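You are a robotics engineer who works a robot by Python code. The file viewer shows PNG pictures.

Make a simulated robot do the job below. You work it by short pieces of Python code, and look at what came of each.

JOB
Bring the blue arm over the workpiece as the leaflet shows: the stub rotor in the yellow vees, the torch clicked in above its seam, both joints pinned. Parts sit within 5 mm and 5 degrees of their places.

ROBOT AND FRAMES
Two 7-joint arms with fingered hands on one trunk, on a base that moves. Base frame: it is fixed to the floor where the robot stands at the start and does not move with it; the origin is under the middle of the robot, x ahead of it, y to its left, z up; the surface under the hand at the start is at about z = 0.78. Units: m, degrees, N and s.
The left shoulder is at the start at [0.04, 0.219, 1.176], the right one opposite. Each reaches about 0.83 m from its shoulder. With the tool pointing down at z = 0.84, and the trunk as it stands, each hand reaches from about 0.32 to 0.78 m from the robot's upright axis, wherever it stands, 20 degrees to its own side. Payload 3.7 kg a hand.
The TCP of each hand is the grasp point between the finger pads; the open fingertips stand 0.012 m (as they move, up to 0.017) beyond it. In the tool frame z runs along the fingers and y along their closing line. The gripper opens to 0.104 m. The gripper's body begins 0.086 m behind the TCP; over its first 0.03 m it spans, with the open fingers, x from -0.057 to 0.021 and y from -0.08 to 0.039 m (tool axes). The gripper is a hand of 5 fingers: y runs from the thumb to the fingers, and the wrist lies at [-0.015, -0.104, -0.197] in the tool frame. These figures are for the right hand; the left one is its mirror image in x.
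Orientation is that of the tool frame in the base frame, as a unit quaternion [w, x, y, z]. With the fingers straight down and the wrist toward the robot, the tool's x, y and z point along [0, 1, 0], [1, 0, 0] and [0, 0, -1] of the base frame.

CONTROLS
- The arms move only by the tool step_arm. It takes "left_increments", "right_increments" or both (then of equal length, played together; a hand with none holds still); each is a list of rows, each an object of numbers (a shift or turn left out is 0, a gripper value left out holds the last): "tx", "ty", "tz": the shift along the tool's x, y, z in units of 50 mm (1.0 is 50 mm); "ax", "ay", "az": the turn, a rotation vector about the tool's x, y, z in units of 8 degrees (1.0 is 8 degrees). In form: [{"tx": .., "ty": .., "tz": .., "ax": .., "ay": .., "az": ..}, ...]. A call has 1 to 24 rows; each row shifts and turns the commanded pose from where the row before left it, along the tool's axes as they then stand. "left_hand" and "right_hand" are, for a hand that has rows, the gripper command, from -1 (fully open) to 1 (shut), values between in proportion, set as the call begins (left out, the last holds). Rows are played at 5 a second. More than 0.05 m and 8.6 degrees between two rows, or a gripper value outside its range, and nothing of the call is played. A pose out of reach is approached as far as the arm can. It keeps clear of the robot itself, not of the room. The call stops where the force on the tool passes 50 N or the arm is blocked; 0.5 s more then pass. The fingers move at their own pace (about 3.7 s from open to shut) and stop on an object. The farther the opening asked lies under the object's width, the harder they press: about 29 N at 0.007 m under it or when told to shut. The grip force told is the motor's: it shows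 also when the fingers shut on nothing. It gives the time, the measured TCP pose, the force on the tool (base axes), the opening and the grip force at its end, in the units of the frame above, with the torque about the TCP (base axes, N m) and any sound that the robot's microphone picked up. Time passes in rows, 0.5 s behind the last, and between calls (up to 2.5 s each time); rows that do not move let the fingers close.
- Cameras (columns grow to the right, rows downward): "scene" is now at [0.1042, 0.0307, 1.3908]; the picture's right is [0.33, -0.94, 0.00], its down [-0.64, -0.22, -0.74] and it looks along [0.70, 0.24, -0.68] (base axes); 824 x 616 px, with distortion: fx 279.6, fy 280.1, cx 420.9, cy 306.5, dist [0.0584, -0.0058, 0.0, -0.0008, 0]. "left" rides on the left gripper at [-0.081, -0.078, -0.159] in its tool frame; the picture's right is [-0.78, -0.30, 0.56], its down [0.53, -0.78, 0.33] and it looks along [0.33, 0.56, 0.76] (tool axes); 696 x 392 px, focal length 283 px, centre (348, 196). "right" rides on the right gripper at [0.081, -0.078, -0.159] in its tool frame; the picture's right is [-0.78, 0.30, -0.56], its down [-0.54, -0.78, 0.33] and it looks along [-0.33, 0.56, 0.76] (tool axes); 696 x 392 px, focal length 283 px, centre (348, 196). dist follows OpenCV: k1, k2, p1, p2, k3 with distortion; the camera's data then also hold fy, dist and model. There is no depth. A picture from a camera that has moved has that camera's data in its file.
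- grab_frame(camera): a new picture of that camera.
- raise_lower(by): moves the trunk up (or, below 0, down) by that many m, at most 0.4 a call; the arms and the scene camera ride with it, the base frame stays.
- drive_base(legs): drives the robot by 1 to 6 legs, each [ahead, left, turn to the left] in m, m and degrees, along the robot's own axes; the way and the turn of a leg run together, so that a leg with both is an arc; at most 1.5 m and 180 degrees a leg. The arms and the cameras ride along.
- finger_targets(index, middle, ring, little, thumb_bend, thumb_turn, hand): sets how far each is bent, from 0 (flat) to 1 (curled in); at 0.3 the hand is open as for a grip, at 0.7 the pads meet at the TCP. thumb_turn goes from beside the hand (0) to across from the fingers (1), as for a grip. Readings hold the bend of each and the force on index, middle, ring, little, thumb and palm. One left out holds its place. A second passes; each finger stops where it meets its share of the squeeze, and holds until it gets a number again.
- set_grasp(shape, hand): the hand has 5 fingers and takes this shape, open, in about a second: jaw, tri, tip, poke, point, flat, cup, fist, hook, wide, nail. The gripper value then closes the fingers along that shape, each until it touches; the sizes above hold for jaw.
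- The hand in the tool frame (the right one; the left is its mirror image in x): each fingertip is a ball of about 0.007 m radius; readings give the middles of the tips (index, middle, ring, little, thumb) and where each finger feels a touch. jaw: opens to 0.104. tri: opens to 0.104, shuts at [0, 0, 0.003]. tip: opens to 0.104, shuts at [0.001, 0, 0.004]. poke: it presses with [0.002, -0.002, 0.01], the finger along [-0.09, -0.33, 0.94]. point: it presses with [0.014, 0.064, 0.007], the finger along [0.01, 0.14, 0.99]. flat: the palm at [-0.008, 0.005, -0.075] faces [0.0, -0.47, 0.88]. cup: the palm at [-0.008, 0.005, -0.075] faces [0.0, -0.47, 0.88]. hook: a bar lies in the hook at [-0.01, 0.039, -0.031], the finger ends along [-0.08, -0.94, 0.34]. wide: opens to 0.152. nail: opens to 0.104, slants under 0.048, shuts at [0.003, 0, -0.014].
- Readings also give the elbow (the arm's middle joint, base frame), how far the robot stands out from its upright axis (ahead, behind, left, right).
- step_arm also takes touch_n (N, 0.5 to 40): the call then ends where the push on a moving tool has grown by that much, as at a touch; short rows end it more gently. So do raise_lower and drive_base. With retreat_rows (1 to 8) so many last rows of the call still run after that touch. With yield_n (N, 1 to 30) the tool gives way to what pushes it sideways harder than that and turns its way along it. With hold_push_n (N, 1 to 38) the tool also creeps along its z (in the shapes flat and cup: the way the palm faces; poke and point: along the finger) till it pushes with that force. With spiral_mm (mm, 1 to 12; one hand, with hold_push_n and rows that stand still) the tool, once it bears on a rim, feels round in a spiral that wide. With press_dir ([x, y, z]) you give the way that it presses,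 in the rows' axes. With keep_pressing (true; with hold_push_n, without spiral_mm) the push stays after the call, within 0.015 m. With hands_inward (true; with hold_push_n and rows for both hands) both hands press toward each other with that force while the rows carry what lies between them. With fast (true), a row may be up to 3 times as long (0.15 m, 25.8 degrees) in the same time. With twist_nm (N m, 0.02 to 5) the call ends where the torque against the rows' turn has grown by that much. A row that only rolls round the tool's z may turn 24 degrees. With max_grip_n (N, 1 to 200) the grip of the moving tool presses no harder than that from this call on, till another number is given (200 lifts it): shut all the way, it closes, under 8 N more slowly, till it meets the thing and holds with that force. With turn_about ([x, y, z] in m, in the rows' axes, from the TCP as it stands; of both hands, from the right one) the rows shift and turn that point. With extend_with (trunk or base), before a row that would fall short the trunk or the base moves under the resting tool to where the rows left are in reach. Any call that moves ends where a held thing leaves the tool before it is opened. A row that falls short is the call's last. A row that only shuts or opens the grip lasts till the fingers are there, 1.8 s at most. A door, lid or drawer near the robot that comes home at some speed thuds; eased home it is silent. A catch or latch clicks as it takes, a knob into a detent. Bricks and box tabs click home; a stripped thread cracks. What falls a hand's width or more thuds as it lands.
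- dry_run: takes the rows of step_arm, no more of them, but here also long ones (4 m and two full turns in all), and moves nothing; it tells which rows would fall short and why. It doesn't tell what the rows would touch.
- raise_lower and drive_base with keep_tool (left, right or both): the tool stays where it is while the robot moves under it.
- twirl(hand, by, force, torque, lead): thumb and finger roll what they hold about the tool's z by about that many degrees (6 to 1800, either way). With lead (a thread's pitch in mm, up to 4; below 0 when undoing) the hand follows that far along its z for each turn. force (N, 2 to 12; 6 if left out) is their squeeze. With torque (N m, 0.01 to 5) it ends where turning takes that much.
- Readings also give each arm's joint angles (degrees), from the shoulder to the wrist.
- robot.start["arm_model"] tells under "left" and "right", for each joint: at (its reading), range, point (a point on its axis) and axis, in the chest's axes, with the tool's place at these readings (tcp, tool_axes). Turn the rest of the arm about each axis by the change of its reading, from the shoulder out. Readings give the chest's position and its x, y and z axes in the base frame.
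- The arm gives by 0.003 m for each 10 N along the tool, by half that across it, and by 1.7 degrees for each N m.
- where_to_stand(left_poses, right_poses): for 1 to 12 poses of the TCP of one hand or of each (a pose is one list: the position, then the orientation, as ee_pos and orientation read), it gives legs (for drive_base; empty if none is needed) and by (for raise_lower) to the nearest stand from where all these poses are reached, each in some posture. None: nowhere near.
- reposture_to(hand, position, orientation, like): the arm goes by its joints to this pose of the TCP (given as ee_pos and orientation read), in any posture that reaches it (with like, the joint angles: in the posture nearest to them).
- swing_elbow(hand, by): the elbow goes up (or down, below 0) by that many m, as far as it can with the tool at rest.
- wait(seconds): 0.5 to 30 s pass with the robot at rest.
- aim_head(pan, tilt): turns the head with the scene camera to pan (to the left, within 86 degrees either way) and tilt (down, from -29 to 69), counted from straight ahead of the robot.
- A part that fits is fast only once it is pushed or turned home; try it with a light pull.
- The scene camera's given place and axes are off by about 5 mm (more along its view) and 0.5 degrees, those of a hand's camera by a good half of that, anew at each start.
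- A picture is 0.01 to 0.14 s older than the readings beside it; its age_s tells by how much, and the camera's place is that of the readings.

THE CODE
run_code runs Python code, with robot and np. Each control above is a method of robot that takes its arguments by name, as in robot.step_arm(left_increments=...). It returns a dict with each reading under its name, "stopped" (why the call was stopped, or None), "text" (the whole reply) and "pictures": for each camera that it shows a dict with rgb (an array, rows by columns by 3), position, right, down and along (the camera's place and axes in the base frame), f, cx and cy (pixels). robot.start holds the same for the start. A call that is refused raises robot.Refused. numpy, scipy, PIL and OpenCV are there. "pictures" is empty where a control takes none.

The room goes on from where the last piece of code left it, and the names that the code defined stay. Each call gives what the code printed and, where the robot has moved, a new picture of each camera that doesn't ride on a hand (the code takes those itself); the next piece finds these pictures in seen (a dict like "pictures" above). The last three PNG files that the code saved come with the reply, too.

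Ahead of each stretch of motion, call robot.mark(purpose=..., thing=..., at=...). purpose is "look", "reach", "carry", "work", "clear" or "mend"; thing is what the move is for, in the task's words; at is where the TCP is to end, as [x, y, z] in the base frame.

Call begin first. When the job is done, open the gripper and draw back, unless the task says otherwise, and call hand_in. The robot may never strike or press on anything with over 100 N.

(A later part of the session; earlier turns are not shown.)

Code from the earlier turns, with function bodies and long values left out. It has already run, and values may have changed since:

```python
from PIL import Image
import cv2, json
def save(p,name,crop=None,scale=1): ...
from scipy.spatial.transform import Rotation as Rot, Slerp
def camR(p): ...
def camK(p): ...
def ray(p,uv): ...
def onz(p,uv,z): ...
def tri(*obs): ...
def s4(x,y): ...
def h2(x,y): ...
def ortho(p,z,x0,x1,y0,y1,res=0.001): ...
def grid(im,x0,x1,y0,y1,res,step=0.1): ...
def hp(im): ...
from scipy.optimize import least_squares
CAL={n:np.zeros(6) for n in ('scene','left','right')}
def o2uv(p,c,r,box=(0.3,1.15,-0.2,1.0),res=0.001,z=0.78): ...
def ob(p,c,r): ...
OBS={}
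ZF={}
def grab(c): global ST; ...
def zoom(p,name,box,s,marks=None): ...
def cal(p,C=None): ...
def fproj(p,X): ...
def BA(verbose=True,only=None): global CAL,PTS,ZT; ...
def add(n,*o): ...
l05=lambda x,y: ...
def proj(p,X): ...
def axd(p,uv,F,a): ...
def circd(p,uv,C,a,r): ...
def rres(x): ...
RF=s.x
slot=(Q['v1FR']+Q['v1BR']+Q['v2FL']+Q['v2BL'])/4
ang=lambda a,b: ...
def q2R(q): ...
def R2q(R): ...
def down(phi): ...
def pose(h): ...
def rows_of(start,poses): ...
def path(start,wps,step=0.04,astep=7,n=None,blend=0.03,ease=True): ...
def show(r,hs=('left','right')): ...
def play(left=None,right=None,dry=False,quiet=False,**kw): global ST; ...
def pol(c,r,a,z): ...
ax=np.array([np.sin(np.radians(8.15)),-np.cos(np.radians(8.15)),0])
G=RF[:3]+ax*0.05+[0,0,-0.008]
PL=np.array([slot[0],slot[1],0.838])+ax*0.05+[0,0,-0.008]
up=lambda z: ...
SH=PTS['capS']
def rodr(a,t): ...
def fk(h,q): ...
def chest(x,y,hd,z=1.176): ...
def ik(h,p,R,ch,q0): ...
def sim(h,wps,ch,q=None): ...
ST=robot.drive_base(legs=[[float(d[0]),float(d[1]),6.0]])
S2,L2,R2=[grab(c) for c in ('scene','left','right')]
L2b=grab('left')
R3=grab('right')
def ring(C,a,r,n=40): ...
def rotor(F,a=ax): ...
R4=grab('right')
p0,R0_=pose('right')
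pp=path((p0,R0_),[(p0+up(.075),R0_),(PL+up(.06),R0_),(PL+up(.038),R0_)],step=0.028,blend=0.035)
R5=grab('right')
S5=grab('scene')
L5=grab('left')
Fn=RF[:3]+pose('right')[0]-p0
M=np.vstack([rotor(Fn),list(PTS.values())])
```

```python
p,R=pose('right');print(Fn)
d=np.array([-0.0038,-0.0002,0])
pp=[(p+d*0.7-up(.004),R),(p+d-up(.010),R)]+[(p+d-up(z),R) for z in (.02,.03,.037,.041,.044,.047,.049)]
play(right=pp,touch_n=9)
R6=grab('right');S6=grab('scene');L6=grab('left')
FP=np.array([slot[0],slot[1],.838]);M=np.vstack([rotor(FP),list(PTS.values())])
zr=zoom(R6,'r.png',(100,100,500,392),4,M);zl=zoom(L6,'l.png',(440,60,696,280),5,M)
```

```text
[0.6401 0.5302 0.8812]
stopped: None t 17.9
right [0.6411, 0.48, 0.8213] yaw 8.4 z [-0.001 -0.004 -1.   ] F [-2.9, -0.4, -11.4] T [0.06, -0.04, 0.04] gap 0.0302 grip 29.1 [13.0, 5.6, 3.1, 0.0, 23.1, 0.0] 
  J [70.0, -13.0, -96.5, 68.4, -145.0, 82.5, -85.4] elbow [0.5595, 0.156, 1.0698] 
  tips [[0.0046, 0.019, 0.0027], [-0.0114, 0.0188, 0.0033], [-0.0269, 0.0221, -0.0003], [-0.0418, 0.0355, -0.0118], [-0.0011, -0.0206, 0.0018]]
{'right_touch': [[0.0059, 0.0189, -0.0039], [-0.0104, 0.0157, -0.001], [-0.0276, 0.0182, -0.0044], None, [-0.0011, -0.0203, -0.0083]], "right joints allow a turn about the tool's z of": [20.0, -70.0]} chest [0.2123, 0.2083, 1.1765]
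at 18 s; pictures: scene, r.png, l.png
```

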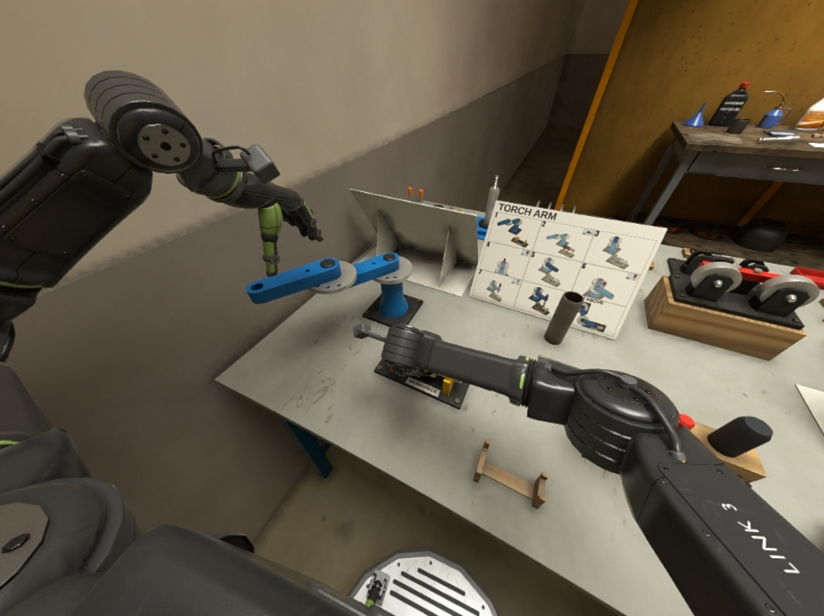

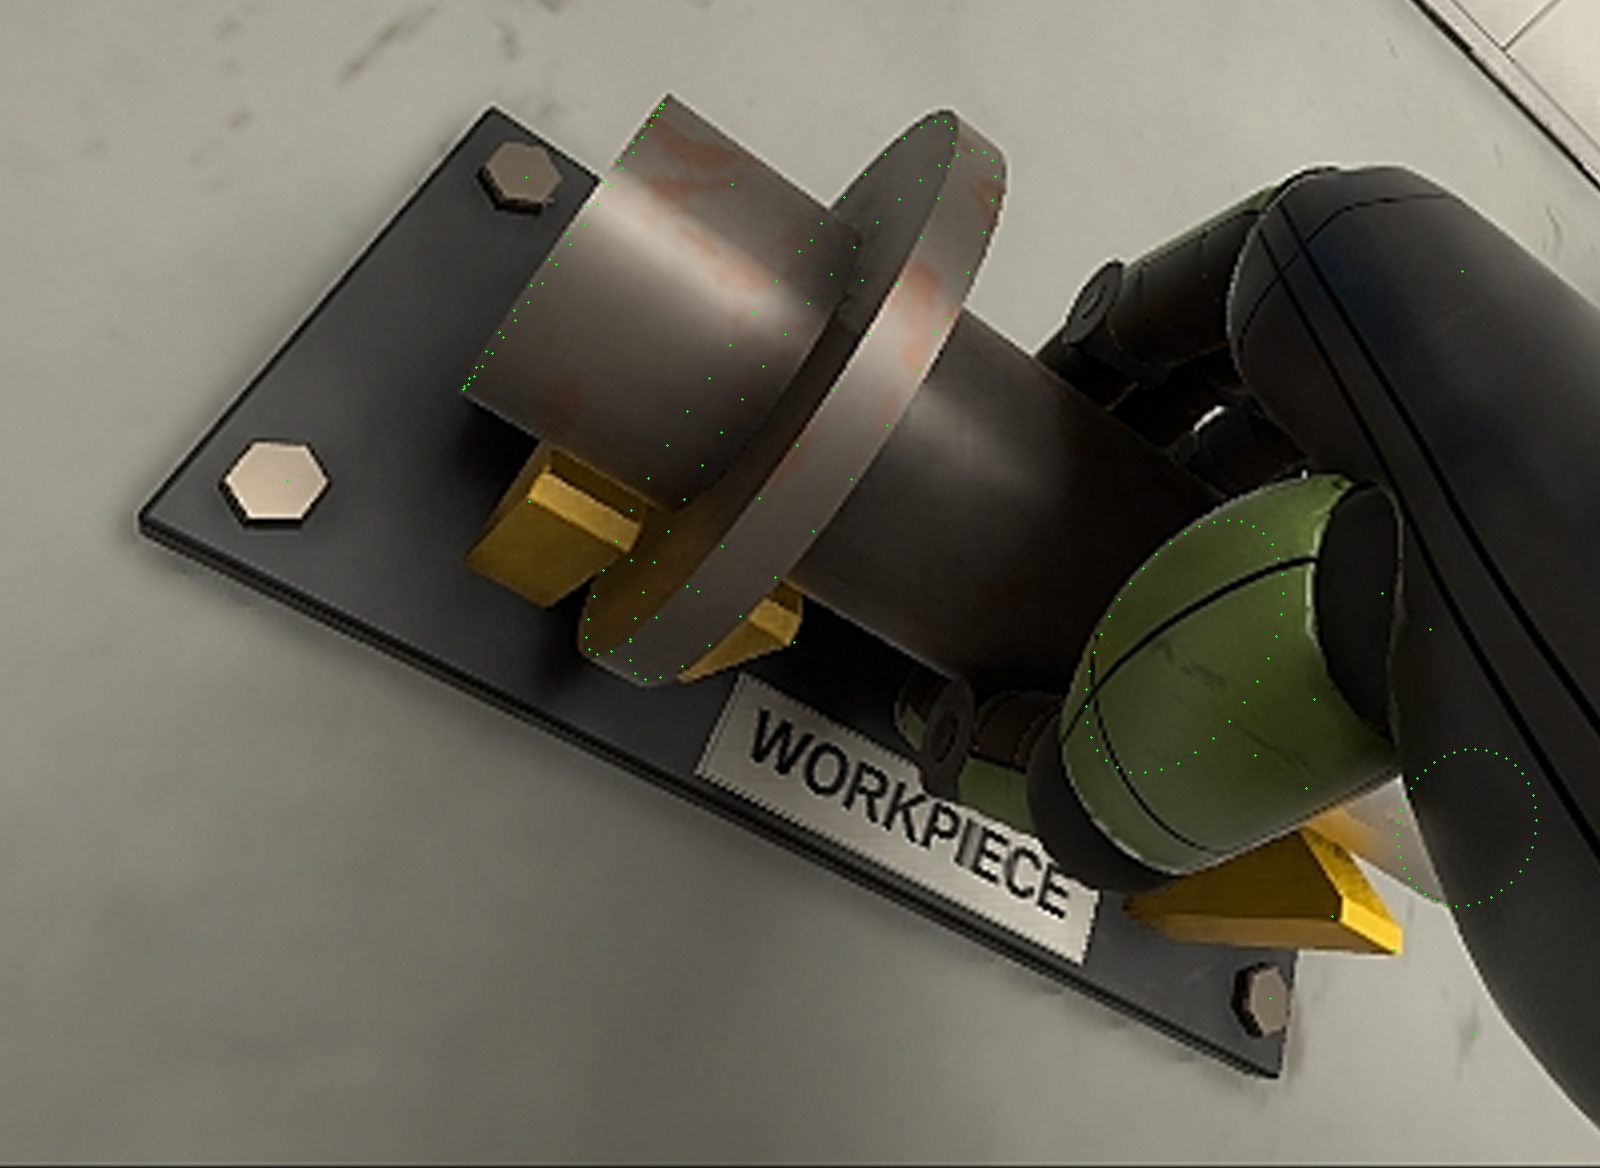

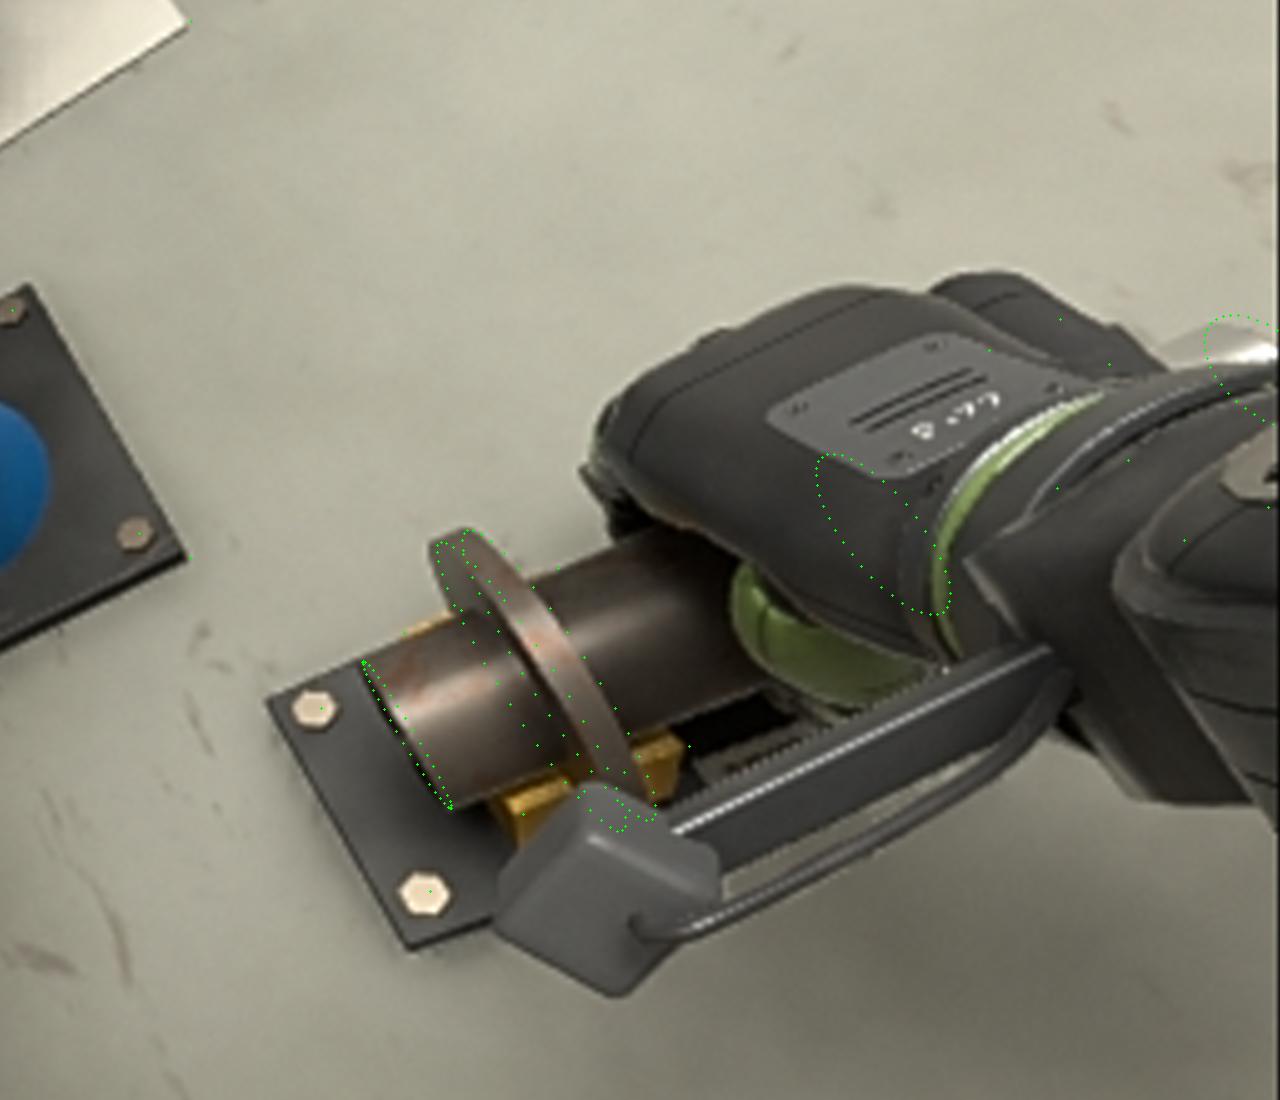

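```python
play(left=[(pol(SH,.17,157,1.07),down(67)),(pol(SH,.17,157,.997),down(67))]+[(pol(SH,.17,a,.997),down(a-90)) for a in np.linspace(157,211,9)[1:]]+[(pol(SH,.17,211,1.06),down(119))],dry=True)
PARK=np.array([0.72,-0.15,1.11])
robot.mark(purpose="clear",thing="stub rotor",at=PARK.tolist())
p,R=pose('right')
play(right=[(p,R)]*4+[(p+up(z),R) for z in (.005,.02,.05)],right_hand=-0.45)
```

```text
every row is in reach
left fingertips at the last pose, as now bent (base frame): [[0.623, 0.643, 1.06], [0.608, 0.636, 1.059], [0.592, 0.628, 1.063], [0.581, 0.618, 1.082], [0.674, 0.538, 1.061]]
stopped: None t 21.2
right [0.643, 0.4785, 0.8708] yaw 8.4 z [ 0.  0. -1.] F [1.1, -0.6, 1.0] T [0.02, -0.01, 0.02] gap 0.0728 grip 0.0 [0.1, 0.0, 0.0, 0.0, 0.0, 0.0] 
  J [75.1, -12.2, -93.2, 72.3, -141.1, 87.0, -86.6] elbow [0.5701, 0.1564, 1.0957] 
  tips [[0.0057, 0.0451, 0.0047], [-0.011, 0.0437, 0.004], [-0.027, 0.0445, -0.0006], [-0.0433, 0.0454, -0.0137], [0.0, -0.0466, 0.0012]]
{"right joints allow a turn about the tool's z of": [20.0, -70.0]} chest [0.2124, 0.2069, 1.1764]
at 21 s; pictures: scene
```

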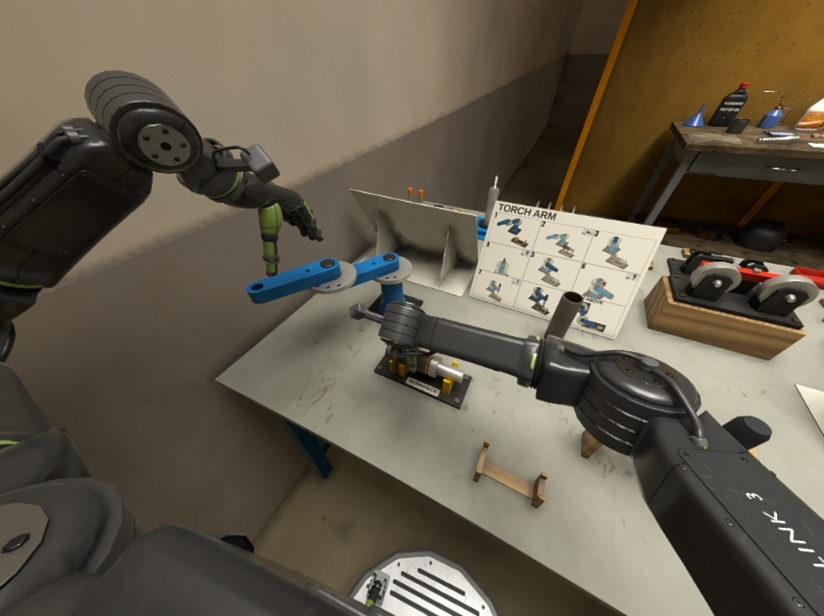

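```python
assert ST['stopped'] is None and ST['right_finger_gap']>0.06
robot.mark(purpose="reach",thing="blue arm",at=pol(SH,.17,157,.997).tolist())
p,R=pose('right')
pr=path((p,R),[(p+up(.08),R),([0.68,0.22,1.09],down(10)),(PARK,down(12))],step=0.044,blend=0.06)
pl=path(pose('left'),[(pol(SH,.17,157,1.075),down(67.5))],n=len(pr))
print(len(pr));play(left=pl,right=pr,left_hand=-0.5)
R7=grab('right');S7=grab('scene');L7=grab('left')
M=list(PTS.values())
zl7=zoom(L7,'l.png',(250,0,696,392),3.5,M);zs7=zoom(S7,'s.png',(235,235,495,415),6,M);zr7=zoom(R7,'r.png',(0,0,400,392),3,M)
```

```text
19
stopped: None t 26.0
left [0.634, 0.7424, 1.078] yaw 67.2 z [ 0.002 -0.002 -1.   ] F [0.2, -0.5, -0.1] T [0.02, 0.03, -0.01] gap 0.0781 grip 0.0 [0.0, 0.0, 0.0, 0.0, 0.0, 0.0] 
  J [76.4, 55.0, -50.7, 91.6, 42.8, -109.3, 69.1] elbow [0.3257, 0.7128, 1.1404] 
  tips [[-0.006, 0.0468, 0.0043], [0.0113, 0.0453, 0.0039], [0.0264, 0.0471, 0.0], [0.042, 0.0483, -0.0139], [-0.0003, -0.0473, 0.0028]]
right [0.7203, -0.1486, 1.1119] yaw 12.1 z [-0.     0.003 -1.   ] F [1.0, -1.0, -0.6] T [0.03, -0.03, -0.01] gap 0.0728 grip 0.1 [0.0, 0.0, 0.1, 0.1, 0.0, 0.0] 
  J [92.9, 92.3, -66.4, 108.0, -93.0, 79.9, -162.1] elbow [0.3841, -0.3071, 1.1837] 
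  tips [[0.0057, 0.0451, 0.0047], [-0.0104, 0.0446, 0.004], [-0.027, 0.0445, -0.0006], [-0.0433, 0.0454, -0.0137], [0.0, -0.0466, 0.0012]]
{"left joints allow a turn about the tool's z of": [140.0, -90.0], "right joints allow a turn about the tool's z of": [60.0, 0.0]} chest [0.2133, 0.2036, 1.1747]
at 26 s; pictures: scene, l.png, s.png, r.png
```

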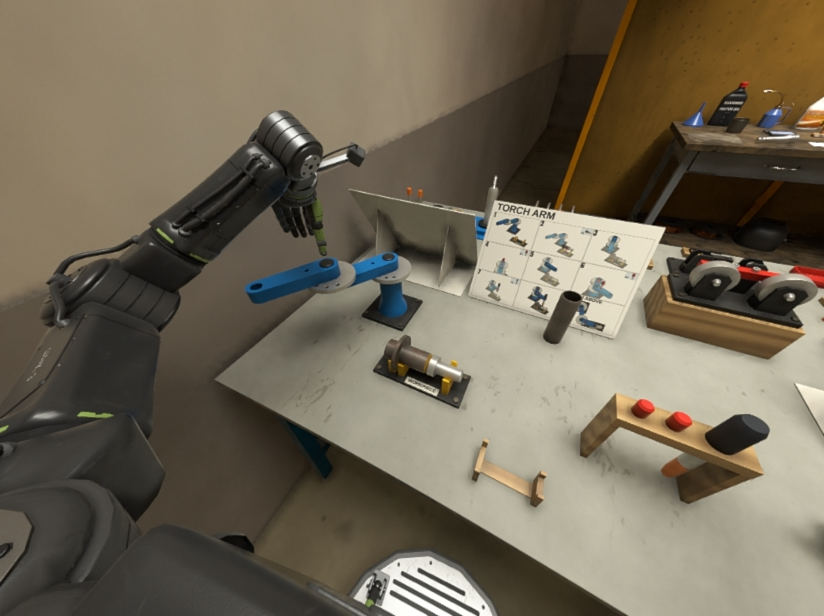

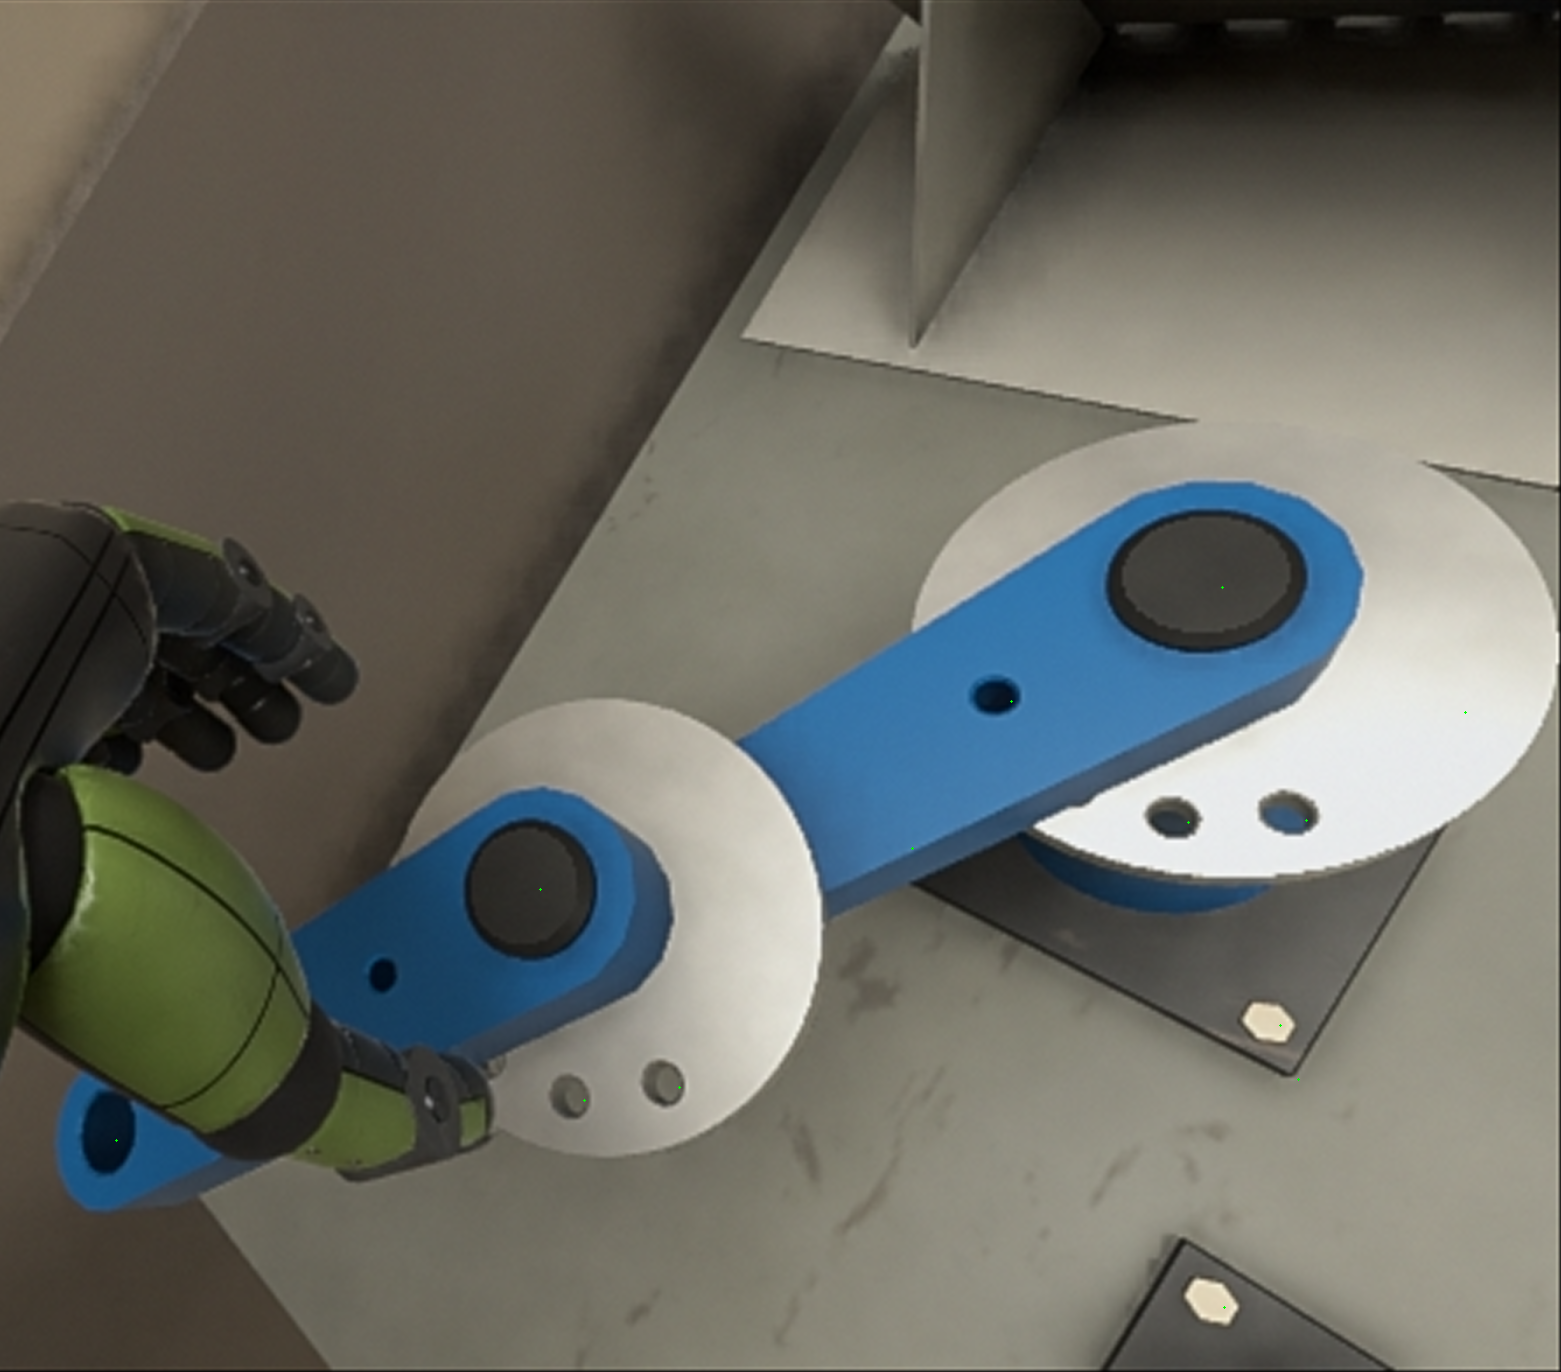

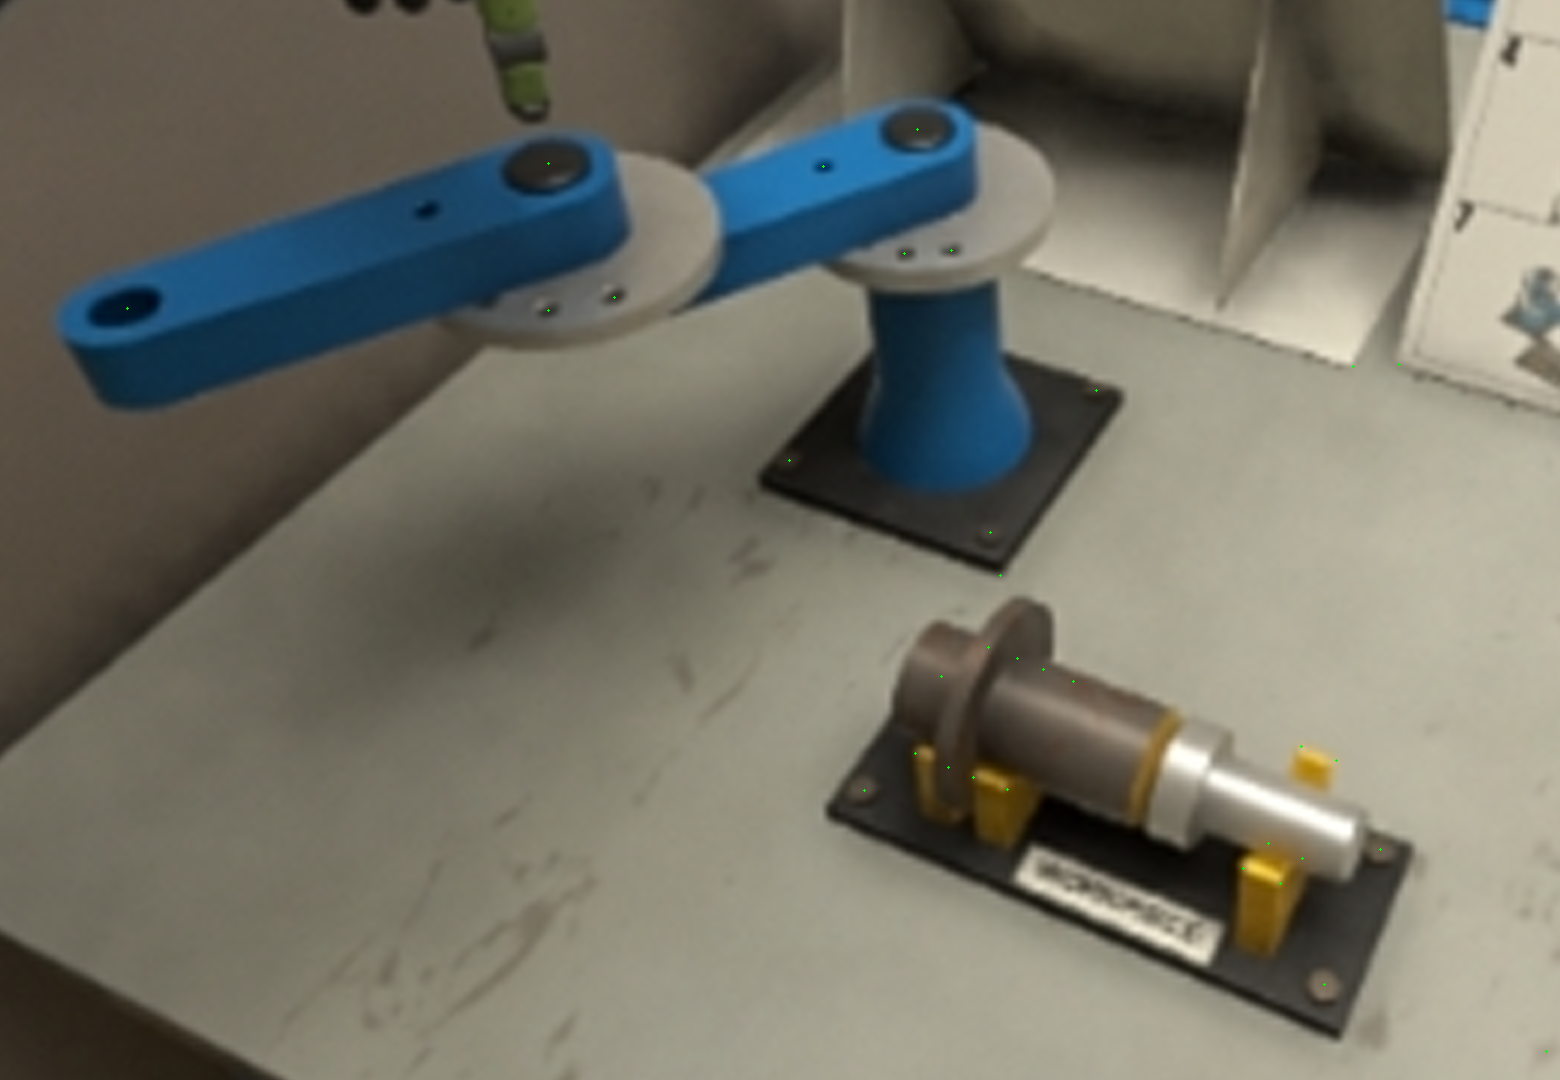

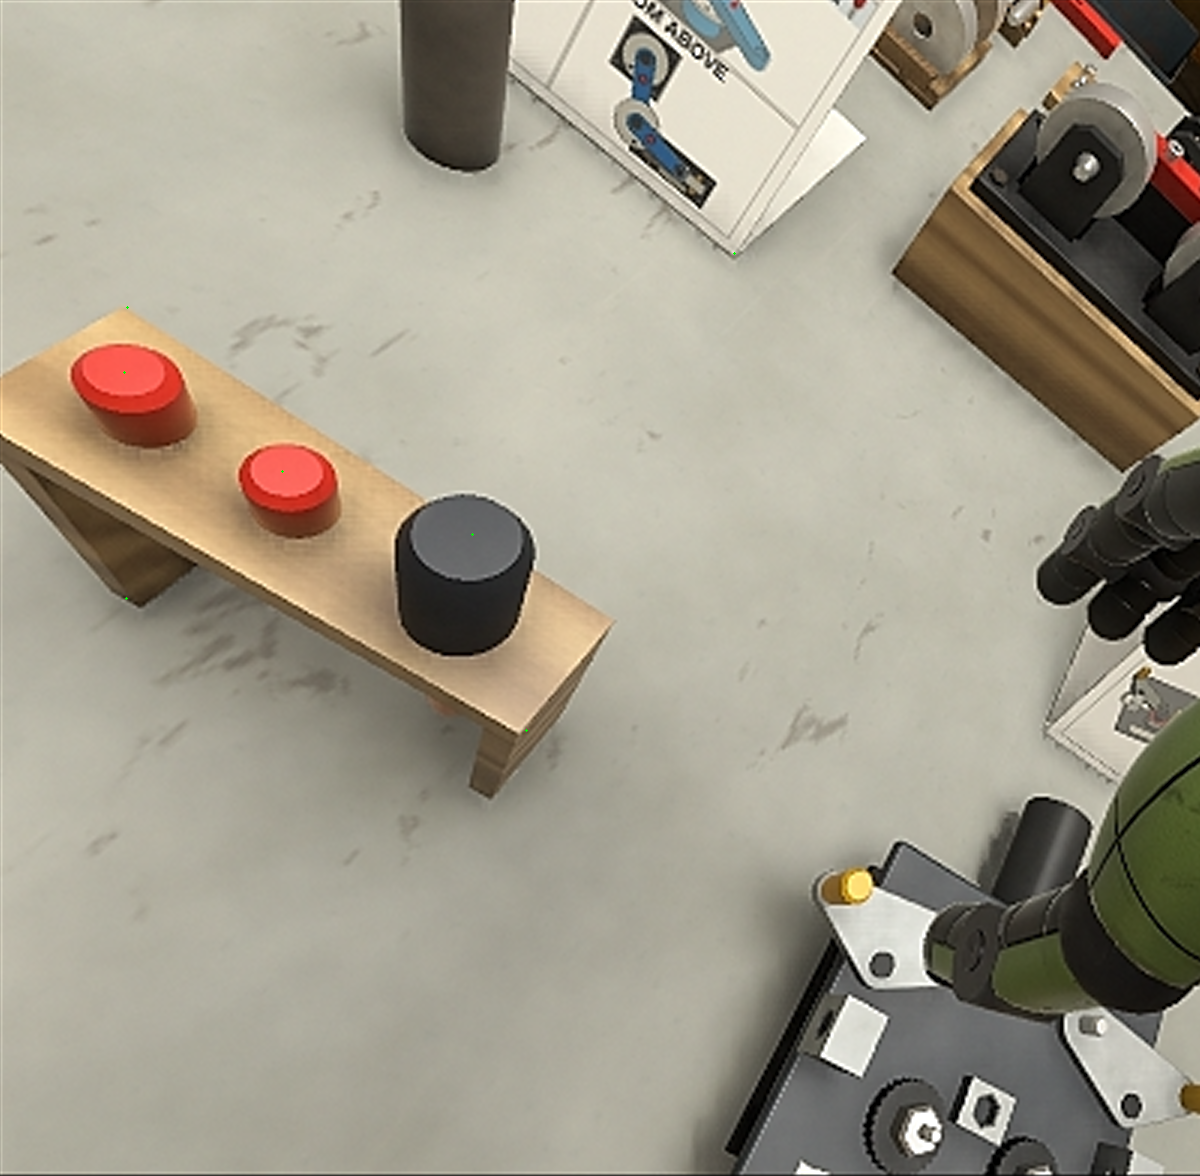

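```python
from scipy.sparse import lil_matrix
def Z(p,x0,y0,s): return lambda x,y:(p,(x0+x/s,y0+y/s))
a=Z(L2,290,100,4)
for n,xy in dict(capS=(381,28),hole1=(360,139),dS1=(524,85),dS2=(492,131),cbBR=(608,89),cbFR=(708,267),cbFL=(479,384),capE=(226,393),hole2=(197,541),dE1=(409,433),dE2=(376,505),bolt_BL=(853,407),bolt_FL=(941,556),bolt_BR=(1488,131),colFR=(751,287)).items(): add(n,a(*xy))
a=Z(R2,0,0,3)
for n,xy in dict(cbBR=(259,296),foot=(595,365),bolt_BR=(360,938),bolt_FR=(209,1110),m1=(725,664),v3BL=(246,892),v3BR=(287,914),v3FR=(119,1089),v3FL=(71,1070)).items(): add(n,a(*xy))
a=Z(R3,0,0,3)
for n,xy in dict(bolt_BR=(791,263),bolt_FR=(702,373),m1=(1025,141),m3=(908,490),leafBR=(1378,333),v3BL=(737,93),v3BR=(776,124),v3FR=(680,226),v3FL=(630,190)).items(): add(n,a(*xy))
a=Z(R5,100,100,4)
for n,xy in dict(bolt_BL=(450,303),bolt_FL=(236,582),bolt_FR=(1108,1004),colFR=(571,83),v3FR=(1187,966)).items(): add(n,a(*xy))
a=Z(R6,100,100,4)
for n,xy in dict(bolt_BL=(522,172),bolt_FL=(276,481),v3FR=(1400,954)).items(): add(n,a(*xy))
for n,xy in dict(capS=(1206,574),hole1=(995,695),dS1=(1288,812),dS2=(1172,817),cbFR=(1268,1022),capE=(526,885),hole2=(382,974),dE1=(663,1083),dE2=(570,1095),tiphole=(108,1130),bolt_BL=(1211,1301)).items(): add(n,zl7(*xy))
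for n,xy in dict(capS=(917,126),hole1=(823,166),dS1=(951,250),dS2=(905,253),cbFR=(989,531),cbFL=(789,460),cbBR=(1095,388),capE=(546,162),hole2=(427,210),dE1=(614,296),dE2=(547,310),tiphole=(125,306),bolt_FL=(862,789),bolt_FR=(1324,985),bolt_BR=(1379,849),foot=(1352,366)).items(): add(n,zs7(*xy))
for n,xy in dict(pin1=(123,371),pin2=(286,471),torch=(466,538),rackBL=(124,308),rackFR=(520,735),leafBR=(736,256)).items(): add(n,zr7(*xy))
DEL={}
def cal(p,C=None,dl=None):
    C=C or CAL;c=C[p['cam']];R=camR(p);q=dict(p)
    U,_,V=np.linalg.svd(R);R=U@V
    R2=R@Rot.from_rotvec(c[:3]).as_matrix();pos=np.array(p['position'])+R@c[3:]
    if dl is None: dl=p.get('dl')
    if dl is not None:
        D=Rot.from_rotvec(dl[:3]).as_matrix();R2=D@R2;pos=pos+dl[3:]
    q['position']=pos;q['right'],q['down'],q['along']=R2.T
    return q
SR,SP=np.radians(0.15),0.001
def BA(only=None):
    global CAL,PTS,ZT
    names=[n for n in OBS if len(OBS[n])>1];cams=['scene','left','right'];G={}
    for i,n in enumerate(names):
        for p,uv in OBS[n]: G.setdefault(id(p),[p,[],[]]);G[id(p)][1].append(i);G[id(p)][2].append(uv)
    G=list(G.values());nP=len(G);o=19+6*nP
    x0=np.concatenate([np.concatenate([CAL[c] for c in cams]),[0.78]]+[g[0].get('dl',np.zeros(6)) for g in G]+[tri(*[(cal(p),uv) for p,uv in OBS[n]])[0] for n in names])
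    zi=[i for i,n in enumerate(names) if ZF.get(n)]
    def res(x):
        C={c:x[6*i:6*i+6] for i,c in enumerate(cams)};r=[];X=x[o:].reshape(-1,3)
        for c in cams:
            s=1 if c=='scene' else 0.6
            r+=[C[c][:3]/(np.radians(0.5)*s),C[c][3:]/(np.array([.003,.003,.006])*s)]
        r+=[[(x[18]-0.78)/0.004],(X[zi,2]-x[18])/0.0007]
        for k,(p,ii,uv) in enumerate(G):
            dl=x[19+6*k:25+6*k];r+=[dl[:3]/SR,dl[3:]/SP,((fproj(cal(p,C,dl),X[ii])-np.array(uv))/0.35).ravel()]
        return np.concatenate(r)
    s=least_squares(res,x0,loss='soft_l1',f_scale=1.5,x_scale=0.01,max_nfev=25)
    CAL={c:s.x[6*i:6*i+6] for i,c in enumerate(cams)};ZT=s.x[18];PTS=dict(zip(names,s.x[o:].reshape(-1,3)))
    for k,g in enumerate(G): g[0]['dl']=s.x[19+6*k:25+6*k]
    for n in names:
        if only is None or any(n.startswith(o_) for o_ in only): print(n,PTS[n],[round(float(np.linalg.norm(fproj(cal(p),PTS[n])[0]-uv)),1) for p,uv in OBS[n]])
    for c in cams: print(c,np.degrees(CAL[c][:3]),CAL[c][3:])
    print('table',ZT,'cost',s.cost);return G
GG=BA(only=['c','tip','hole','d','pin','torch','rack','bolt'])
for g in GG: print(g[0]['cam'],np.degrees(g[0]['dl'][:3]).round(2),(g[0]['dl'][3:]*1000).round(1))
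Q=PTS
for a,b in [('capS','capE'),('capS','hole1'),('capS','dS1'),('capS','dS2'),('capE','tiphole'),('capE','hole2'),('capE','dE1'),('capE','dE2'),('dS2','dS1'),('dE2','dE1'),('bolt_FL','bolt_FR')]: print(a,b,ang(a,b))
print((Q['cbFL']+Q['cbBR'])/2)
slot=(Q['v1FR']+Q['v1BR']+Q['v2FL']+Q['v2BL'])/4;print(slot,'seam',slot+ax*.0794)
b=(0.70,0.87,0.59,0.77);b2=(0.56,0.73,0.65,0.83)
Image.fromarray(np.vstack([np.hstack([grid(ortho(cal(L7),z,*bb,0.00025),*bb,0.00025,0.02) for z in zz]) for bb,zz in((b,(Q['dS2'][2],Q['hole1'][2])),(b2,(Q['dE2'][2],Q['hole2'][2])))])).save('o.png')
```

```text
bolt_BR [0.6904 0.3779 0.7943] [0.9, 0.1, 0.2, 0.2, 0.1, 0.2, 0.4, 0.1, 0.1]
bolt_FR [0.625  0.3689 0.7945] [0.1, 0.2, 0.3, 0.2, 0.1, 0.2, 0.2, 0.1, 0.2]
bolt_FL [0.5972 0.5735 0.791 ] [0.8, 0.5, 0.2, 0.1, 0.2, 0.1, 0.1, 0.2]
rackleg [0.6668 0.1055 0.7808] [0.1, 0.3, 0.3]
colFR [0.7347 0.603  0.7807] [0.2, 0.3, 0.4, 0.0, 0.1, 0.3]
pin1 [0.6943 0.0866 0.9655] [0.2, 0.6, 0.1, 0.3]
pin2 [0.7006 0.0417 0.9664] [0.1, 0.9, 0.4, 0.3]
torch [ 0.7075 -0.0131  1.0055] [0.1, 0.9, 0.3, 0.2]
bolt_BL [0.6624 0.5825 0.7936] [0.4, 0.2, 0.2, 0.1, 0.3, 0.0, 0.1]
cbFR [0.7441 0.6158 0.7954] [0.2, 0.0, 0.2, 0.1, 0.1]
cbFL [0.7289 0.7309 0.7941] [0.2, 0.1, 0.2, 0.1]
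cbBR [0.8605 0.6325 0.7935] [0.2, 0.2, 0.2, 0.2, 0.2, 0.1]
rackFL [0.6653 0.112  0.9401] [0.1, 0.0]
rackBL [0.715  0.1186 0.9393] [0.3, 1.2, 0.4, 0.2]
rackFR [ 0.6895 -0.0566  0.9395] [0.3, 0.2, 0.3]
capS [0.7947 0.6814 0.9732] [0.4, 0.1, 0.9, 0.3, 0.5]
capE [0.645  0.7415 1.0155] [0.1, 0.2, 0.4, 0.1, 0.2]
tiphole [0.5057 0.7979 1.0118] [0.1, 0.2, 0.3, 0.2, 0.2]
hole1 [0.7497 0.6987 0.9721] [0.1, 0.1, 0.1, 0.1, 0.1]
dS1 [0.7652 0.6437 0.9404] [0.1, 0.1, 0.2, 0.1, 0.1]
dS2 [0.7518 0.6593 0.9405] [0.2, 0.0, 0.2, 0.1, 0.2]
dE1 [0.6273 0.6976 0.9815] [0.2, 0.2, 0.0, 0.1, 0.2]
dE2 [0.608  0.7127 0.981 ] [0.2, 0.1, 0.2, 0.1, 0.1]
crad1 [0.5094 0.2672 0.8304] [0.3, 0.2]
crad2 [0.5346 0.164  0.8262] [0.2, 0.1, 0.2]
hole2 [0.6016 0.7587 1.0126] [0.1, 0.0, 0.2]
scene [-0.5814  0.0245 -0.3222] [ 0.0003 -0.      0.0038]
left [ 0.2487 -0.1395 -0.1592] [ 0.0004  0.0004 -0.0047]
right [-0.1019  0.1114 -0.0321] [-0.0004  0.0006 -0.0013]
table 0.7804515647664821 cost 74.46572088198879
scene [-0.   -0.   -0.01] [-0.  -0.1 -0.2]
left [-0.06 -0.04 -0.02] [ 0.   0.2 -0.5]
scene [-0.02  0.03  0.01] [0.  0.1 0.3]
left [ 0.07  0.02 -0.  ] [0.3 0.6 1. ]
right [0.04 0.12 0.01] [-0.1 -0.3  1.3]
left [ 0.01  0.01 -0.08] [-0.4 -0.4  0.2]
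right [-0.01  0.05 -0.11] [-0.4  0.6 -0.1]
right [-0.07 -0.06  0.01] [ 0.4 -0.5  0. ]
scene [-0.02  0.    0.02] [ 0.1  0.1 -0.2]
right [0.04 0.01 0.02] [-0.3  0.4 -0.1]
right [-0.   -0.01 -0.02] [ 0.2 -0.2 -0.3]
right [-0.06 -0.02 -0.06] [-0.6 -0.5 -0.1]
right [ 0.01 -0.07  0.14] [ 0.3  0.5 -0.5]
left [ 0.03 -0.05  0.12] [ 0.4 -0.4 -0.5]
capS capE (np.float64(158.1), np.float64(0.1613))
capS hole1 (np.float64(159.0), np.float64(0.0482))
capS dS1 (np.float64(231.9), np.float64(0.0479))
capS dS2 (np.float64(207.3), np.float64(0.0483))
capE tiphole (np.float64(158.0), np.float64(0.1503))
capE hole2 (np.float64(158.5), np.float64(0.0467))
capE dE1 (np.float64(248.0), np.float64(0.0474))
capE dE2 (np.float64(217.9), np.float64(0.047))
dS2 dS1 (np.float64(310.6), np.float64(0.0205))
dE2 dE1 (np.float64(322.0), np.float64(0.0245))
bolt_FL bolt_FR (np.float64(277.7), np.float64(0.2065))
[0.7947 0.6817 0.7938]
[0.6358 0.5298 0.8305] seam [0.647  0.4512 0.8305]
Traceback (most recent call last):
  File "code20", line 59, in <module>
    Image.fromarray(np.vstack([np.hstack([grid(ortho(cal(L7),z,*bb,0.00025),*bb,0.00025,0.02) for z in zz]) for bb,zz in((b,(Q['dS2'][2],Q['hole1'][2])),(b2,(Q['dE2'][2],Q['hole2'][2])))])).save('o.png')
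                    ~~~~~~~~~^^^^^^^^^^^^^^^^^^^^^^^^^^^^^^^^^^^^^^^^^^^^^^^^^^^^^^^^^^^^^^^^^^^^^^^^^^^^^^^^^^^^^^^^^^^^^^^^^^^^^^^^^^^^^^^^^^^^^^^^^^^^^^^^^^^^^^^^^^^^^^^^^^^^^^^^^^^^^^^
ValueError: all the input array dimensions except for the concatenation axis must match exactly, but along dimension 1, the array at index 0 has size 1442 and the array at index 1 has size 1440
at 26 s; pictures: none, as the robot has not moved
```

```python
from scipy.ndimage import map_coordinates, gaussian_filter1d
def samp(p,X):
    uv=fproj(cal(p),X.reshape(-1,3));im=p['rgb'].astype(float)
    return np.stack([map_coordinates(im[...,k],[uv[:,1],uv[:,0]],order=3,mode='nearest') for k in range(3)],-1).reshape(X.shape)
def fitcirc(p,c,r,w,arcs=((0,360),),it=2):
    c=np.array(c,float)
    for _ in range(it):
        th=np.radians(np.concatenate([np.arange(a,b,4) for a,b in arcs]));rs=np.linspace(r-w,r+w,41)
        X=c+np.stack([np.cos(th)[:,None]*rs,np.sin(th)[:,None]*rs,0*th[:,None]*rs],-1)
        g=np.linalg.norm(gaussian_filter1d(samp(p,X),2,axis=1,order=1),axis=2);E=X[np.arange(len(th)),g.argmax(1),:2]
        s=least_squares(lambda x:np.linalg.norm(E-x[:2],axis=1)-x[2],[c[0],c[1],r],loss='cauchy',f_scale=.0003)
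        c[:2]=s.x[:2];r=s.x[2]
    return c,round(r,4),round(float(np.median(abs(s.fun))),5)
zS,zU,zE,zF=0.9405,0.972,0.981,1.012
def at(n,z): return [Q[n][0],Q[n][1],z]
for p in (L7,L2):
  F={}
  for n,c,r,w,arcs in [('discS',at('capS',zS),.061,.004,((-110,-30),(10,120)) if p is L7 else ((-140,0),)),('capS',at('capS',zU+.001),.015,.003,((0,360),)),('h1',at('hole1',zU),.004,.002,((0,360),)),('dS2',at('dS2',zS),.005,.002,((0,360),)),('dS1',at('dS1',zS),.005,.002,((0,360),)),
    ('discE',at('capE',zE),.061,.004,((-160,90),)),('capE',at('capE',zF+.001),.015,.003,((0,360),)),('h2',at('hole2',zF),.004,.002,((0,360),)),('dE2',at('dE2',zE),.005,.002,((0,360),)),('dE1',at('dE1',zE),.005,.002,((0,360),)),('tip',at('tiphole',zF),.0115,.003,((0,360),))]:
    F[n]=fitcirc(p,c,r,w,arcs);print(n,F[n])
  for a,b in [('discS','discE'),('capS','capE'),('capS','h1'),('discS','dS2'),('discS','dS1'),('discE','dE2'),('discE','dE1'),('capE','h2'),('capE','tip')]:
    d=F[b][0]-F[a][0];print('   ',a,b,round(np.degrees(np.arctan2(d[1],d[0]))%360,2),round(np.hypot(*d[:2]),4))
b=(0.56,0.87,0.59,0.83)
Image.fromarray(np.hstack([grid(ortho(cal(L7),z,*b,0.0003),*b,0.0003,0.02) for z in (zS,zF)])).save('o.png')
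```

```text
discS (array([0.7933, 0.6814, 0.9405]), np.float64(0.0603), 2e-05)
capS (array([0.7959, 0.6822, 0.973 ]), np.float64(0.0153), 0.00033)
h1 (array([0.7496, 0.6983, 0.972 ]), np.float64(0.0046), 0.00022)
dS2 (array([0.7518, 0.6593, 0.9405]), np.float64(0.005), 0.0001)
dS1 (array([0.765 , 0.6437, 0.9405]), np.float64(0.005), 0.00011)
discE (array([0.6447, 0.7417, 0.981 ]), np.float64(0.0603), 3e-05)
capE (array([0.6445, 0.742 , 1.013 ]), np.float64(0.0174), 0.00014)
h2 (array([0.6013, 0.7588, 1.012 ]), np.float64(0.0042), 9e-05)
dE2 (array([0.6075, 0.7126, 0.981 ]), np.float64(0.0053), 0.0001)
dE1 (array([0.627 , 0.6979, 0.981 ]), np.float64(0.0052), 5e-05)
tip (array([0.5058, 0.7974, 1.012 ]), np.float64(0.0112), 0.00016)
    discS discE 157.91 0.1604
    capS capE 158.45 0.1629
    capS h1 160.84 0.049
    discS dS2 208.06 0.047
    discS dS1 233.07 0.0471
    discE dE2 218.04 0.0472
    discE dE1 248.04 0.0472
    capE h2 158.76 0.0463
    capE tip 158.23 0.1493
discS (array([0.794 , 0.6819, 0.9405]), np.float64(0.0605), 0.00012)
capS (array([0.7942, 0.6819, 0.973 ]), np.float64(0.0179), 0.00038)
h1 (array([0.7495, 0.6987, 0.972 ]), np.float64(0.0041), 0.0001)
dS2 (array([0.7519, 0.6592, 0.9405]), np.float64(0.0042), 0.00019)
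dS1 (array([0.7651, 0.6438, 0.9405]), np.float64(0.0043), 0.0002)
discE (array([0.6454, 0.7421, 0.981 ]), np.float64(0.0606), 0.0002)
capE (array([0.6457, 0.7426, 1.013 ]), np.float64(0.0178), 0.00037)
h2 (array([0.6015, 0.7592, 1.012 ]), np.float64(0.0044), 0.00011)
dE2 (array([0.6077, 0.7125, 0.981 ]), np.float64(0.0046), 0.00012)
dE1 (array([0.6273, 0.6981, 0.981 ]), np.float64(0.0049), 9e-05)
tip (array([0.5057, 0.798 , 1.012 ]), np.float64(0.0115), 0.00043)
    discS discE 157.95 0.1603
    capS capE 157.77 0.1604
    capS h1 159.35 0.0478
    discS dS2 208.31 0.0478
    discS dS1 232.77 0.0478
    discE dE2 218.17 0.0479
    discE dE1 247.63 0.0476
    capE h2 159.31 0.0472
    capE tip 158.41 0.1506
at 26 s; pictures: o.png
```

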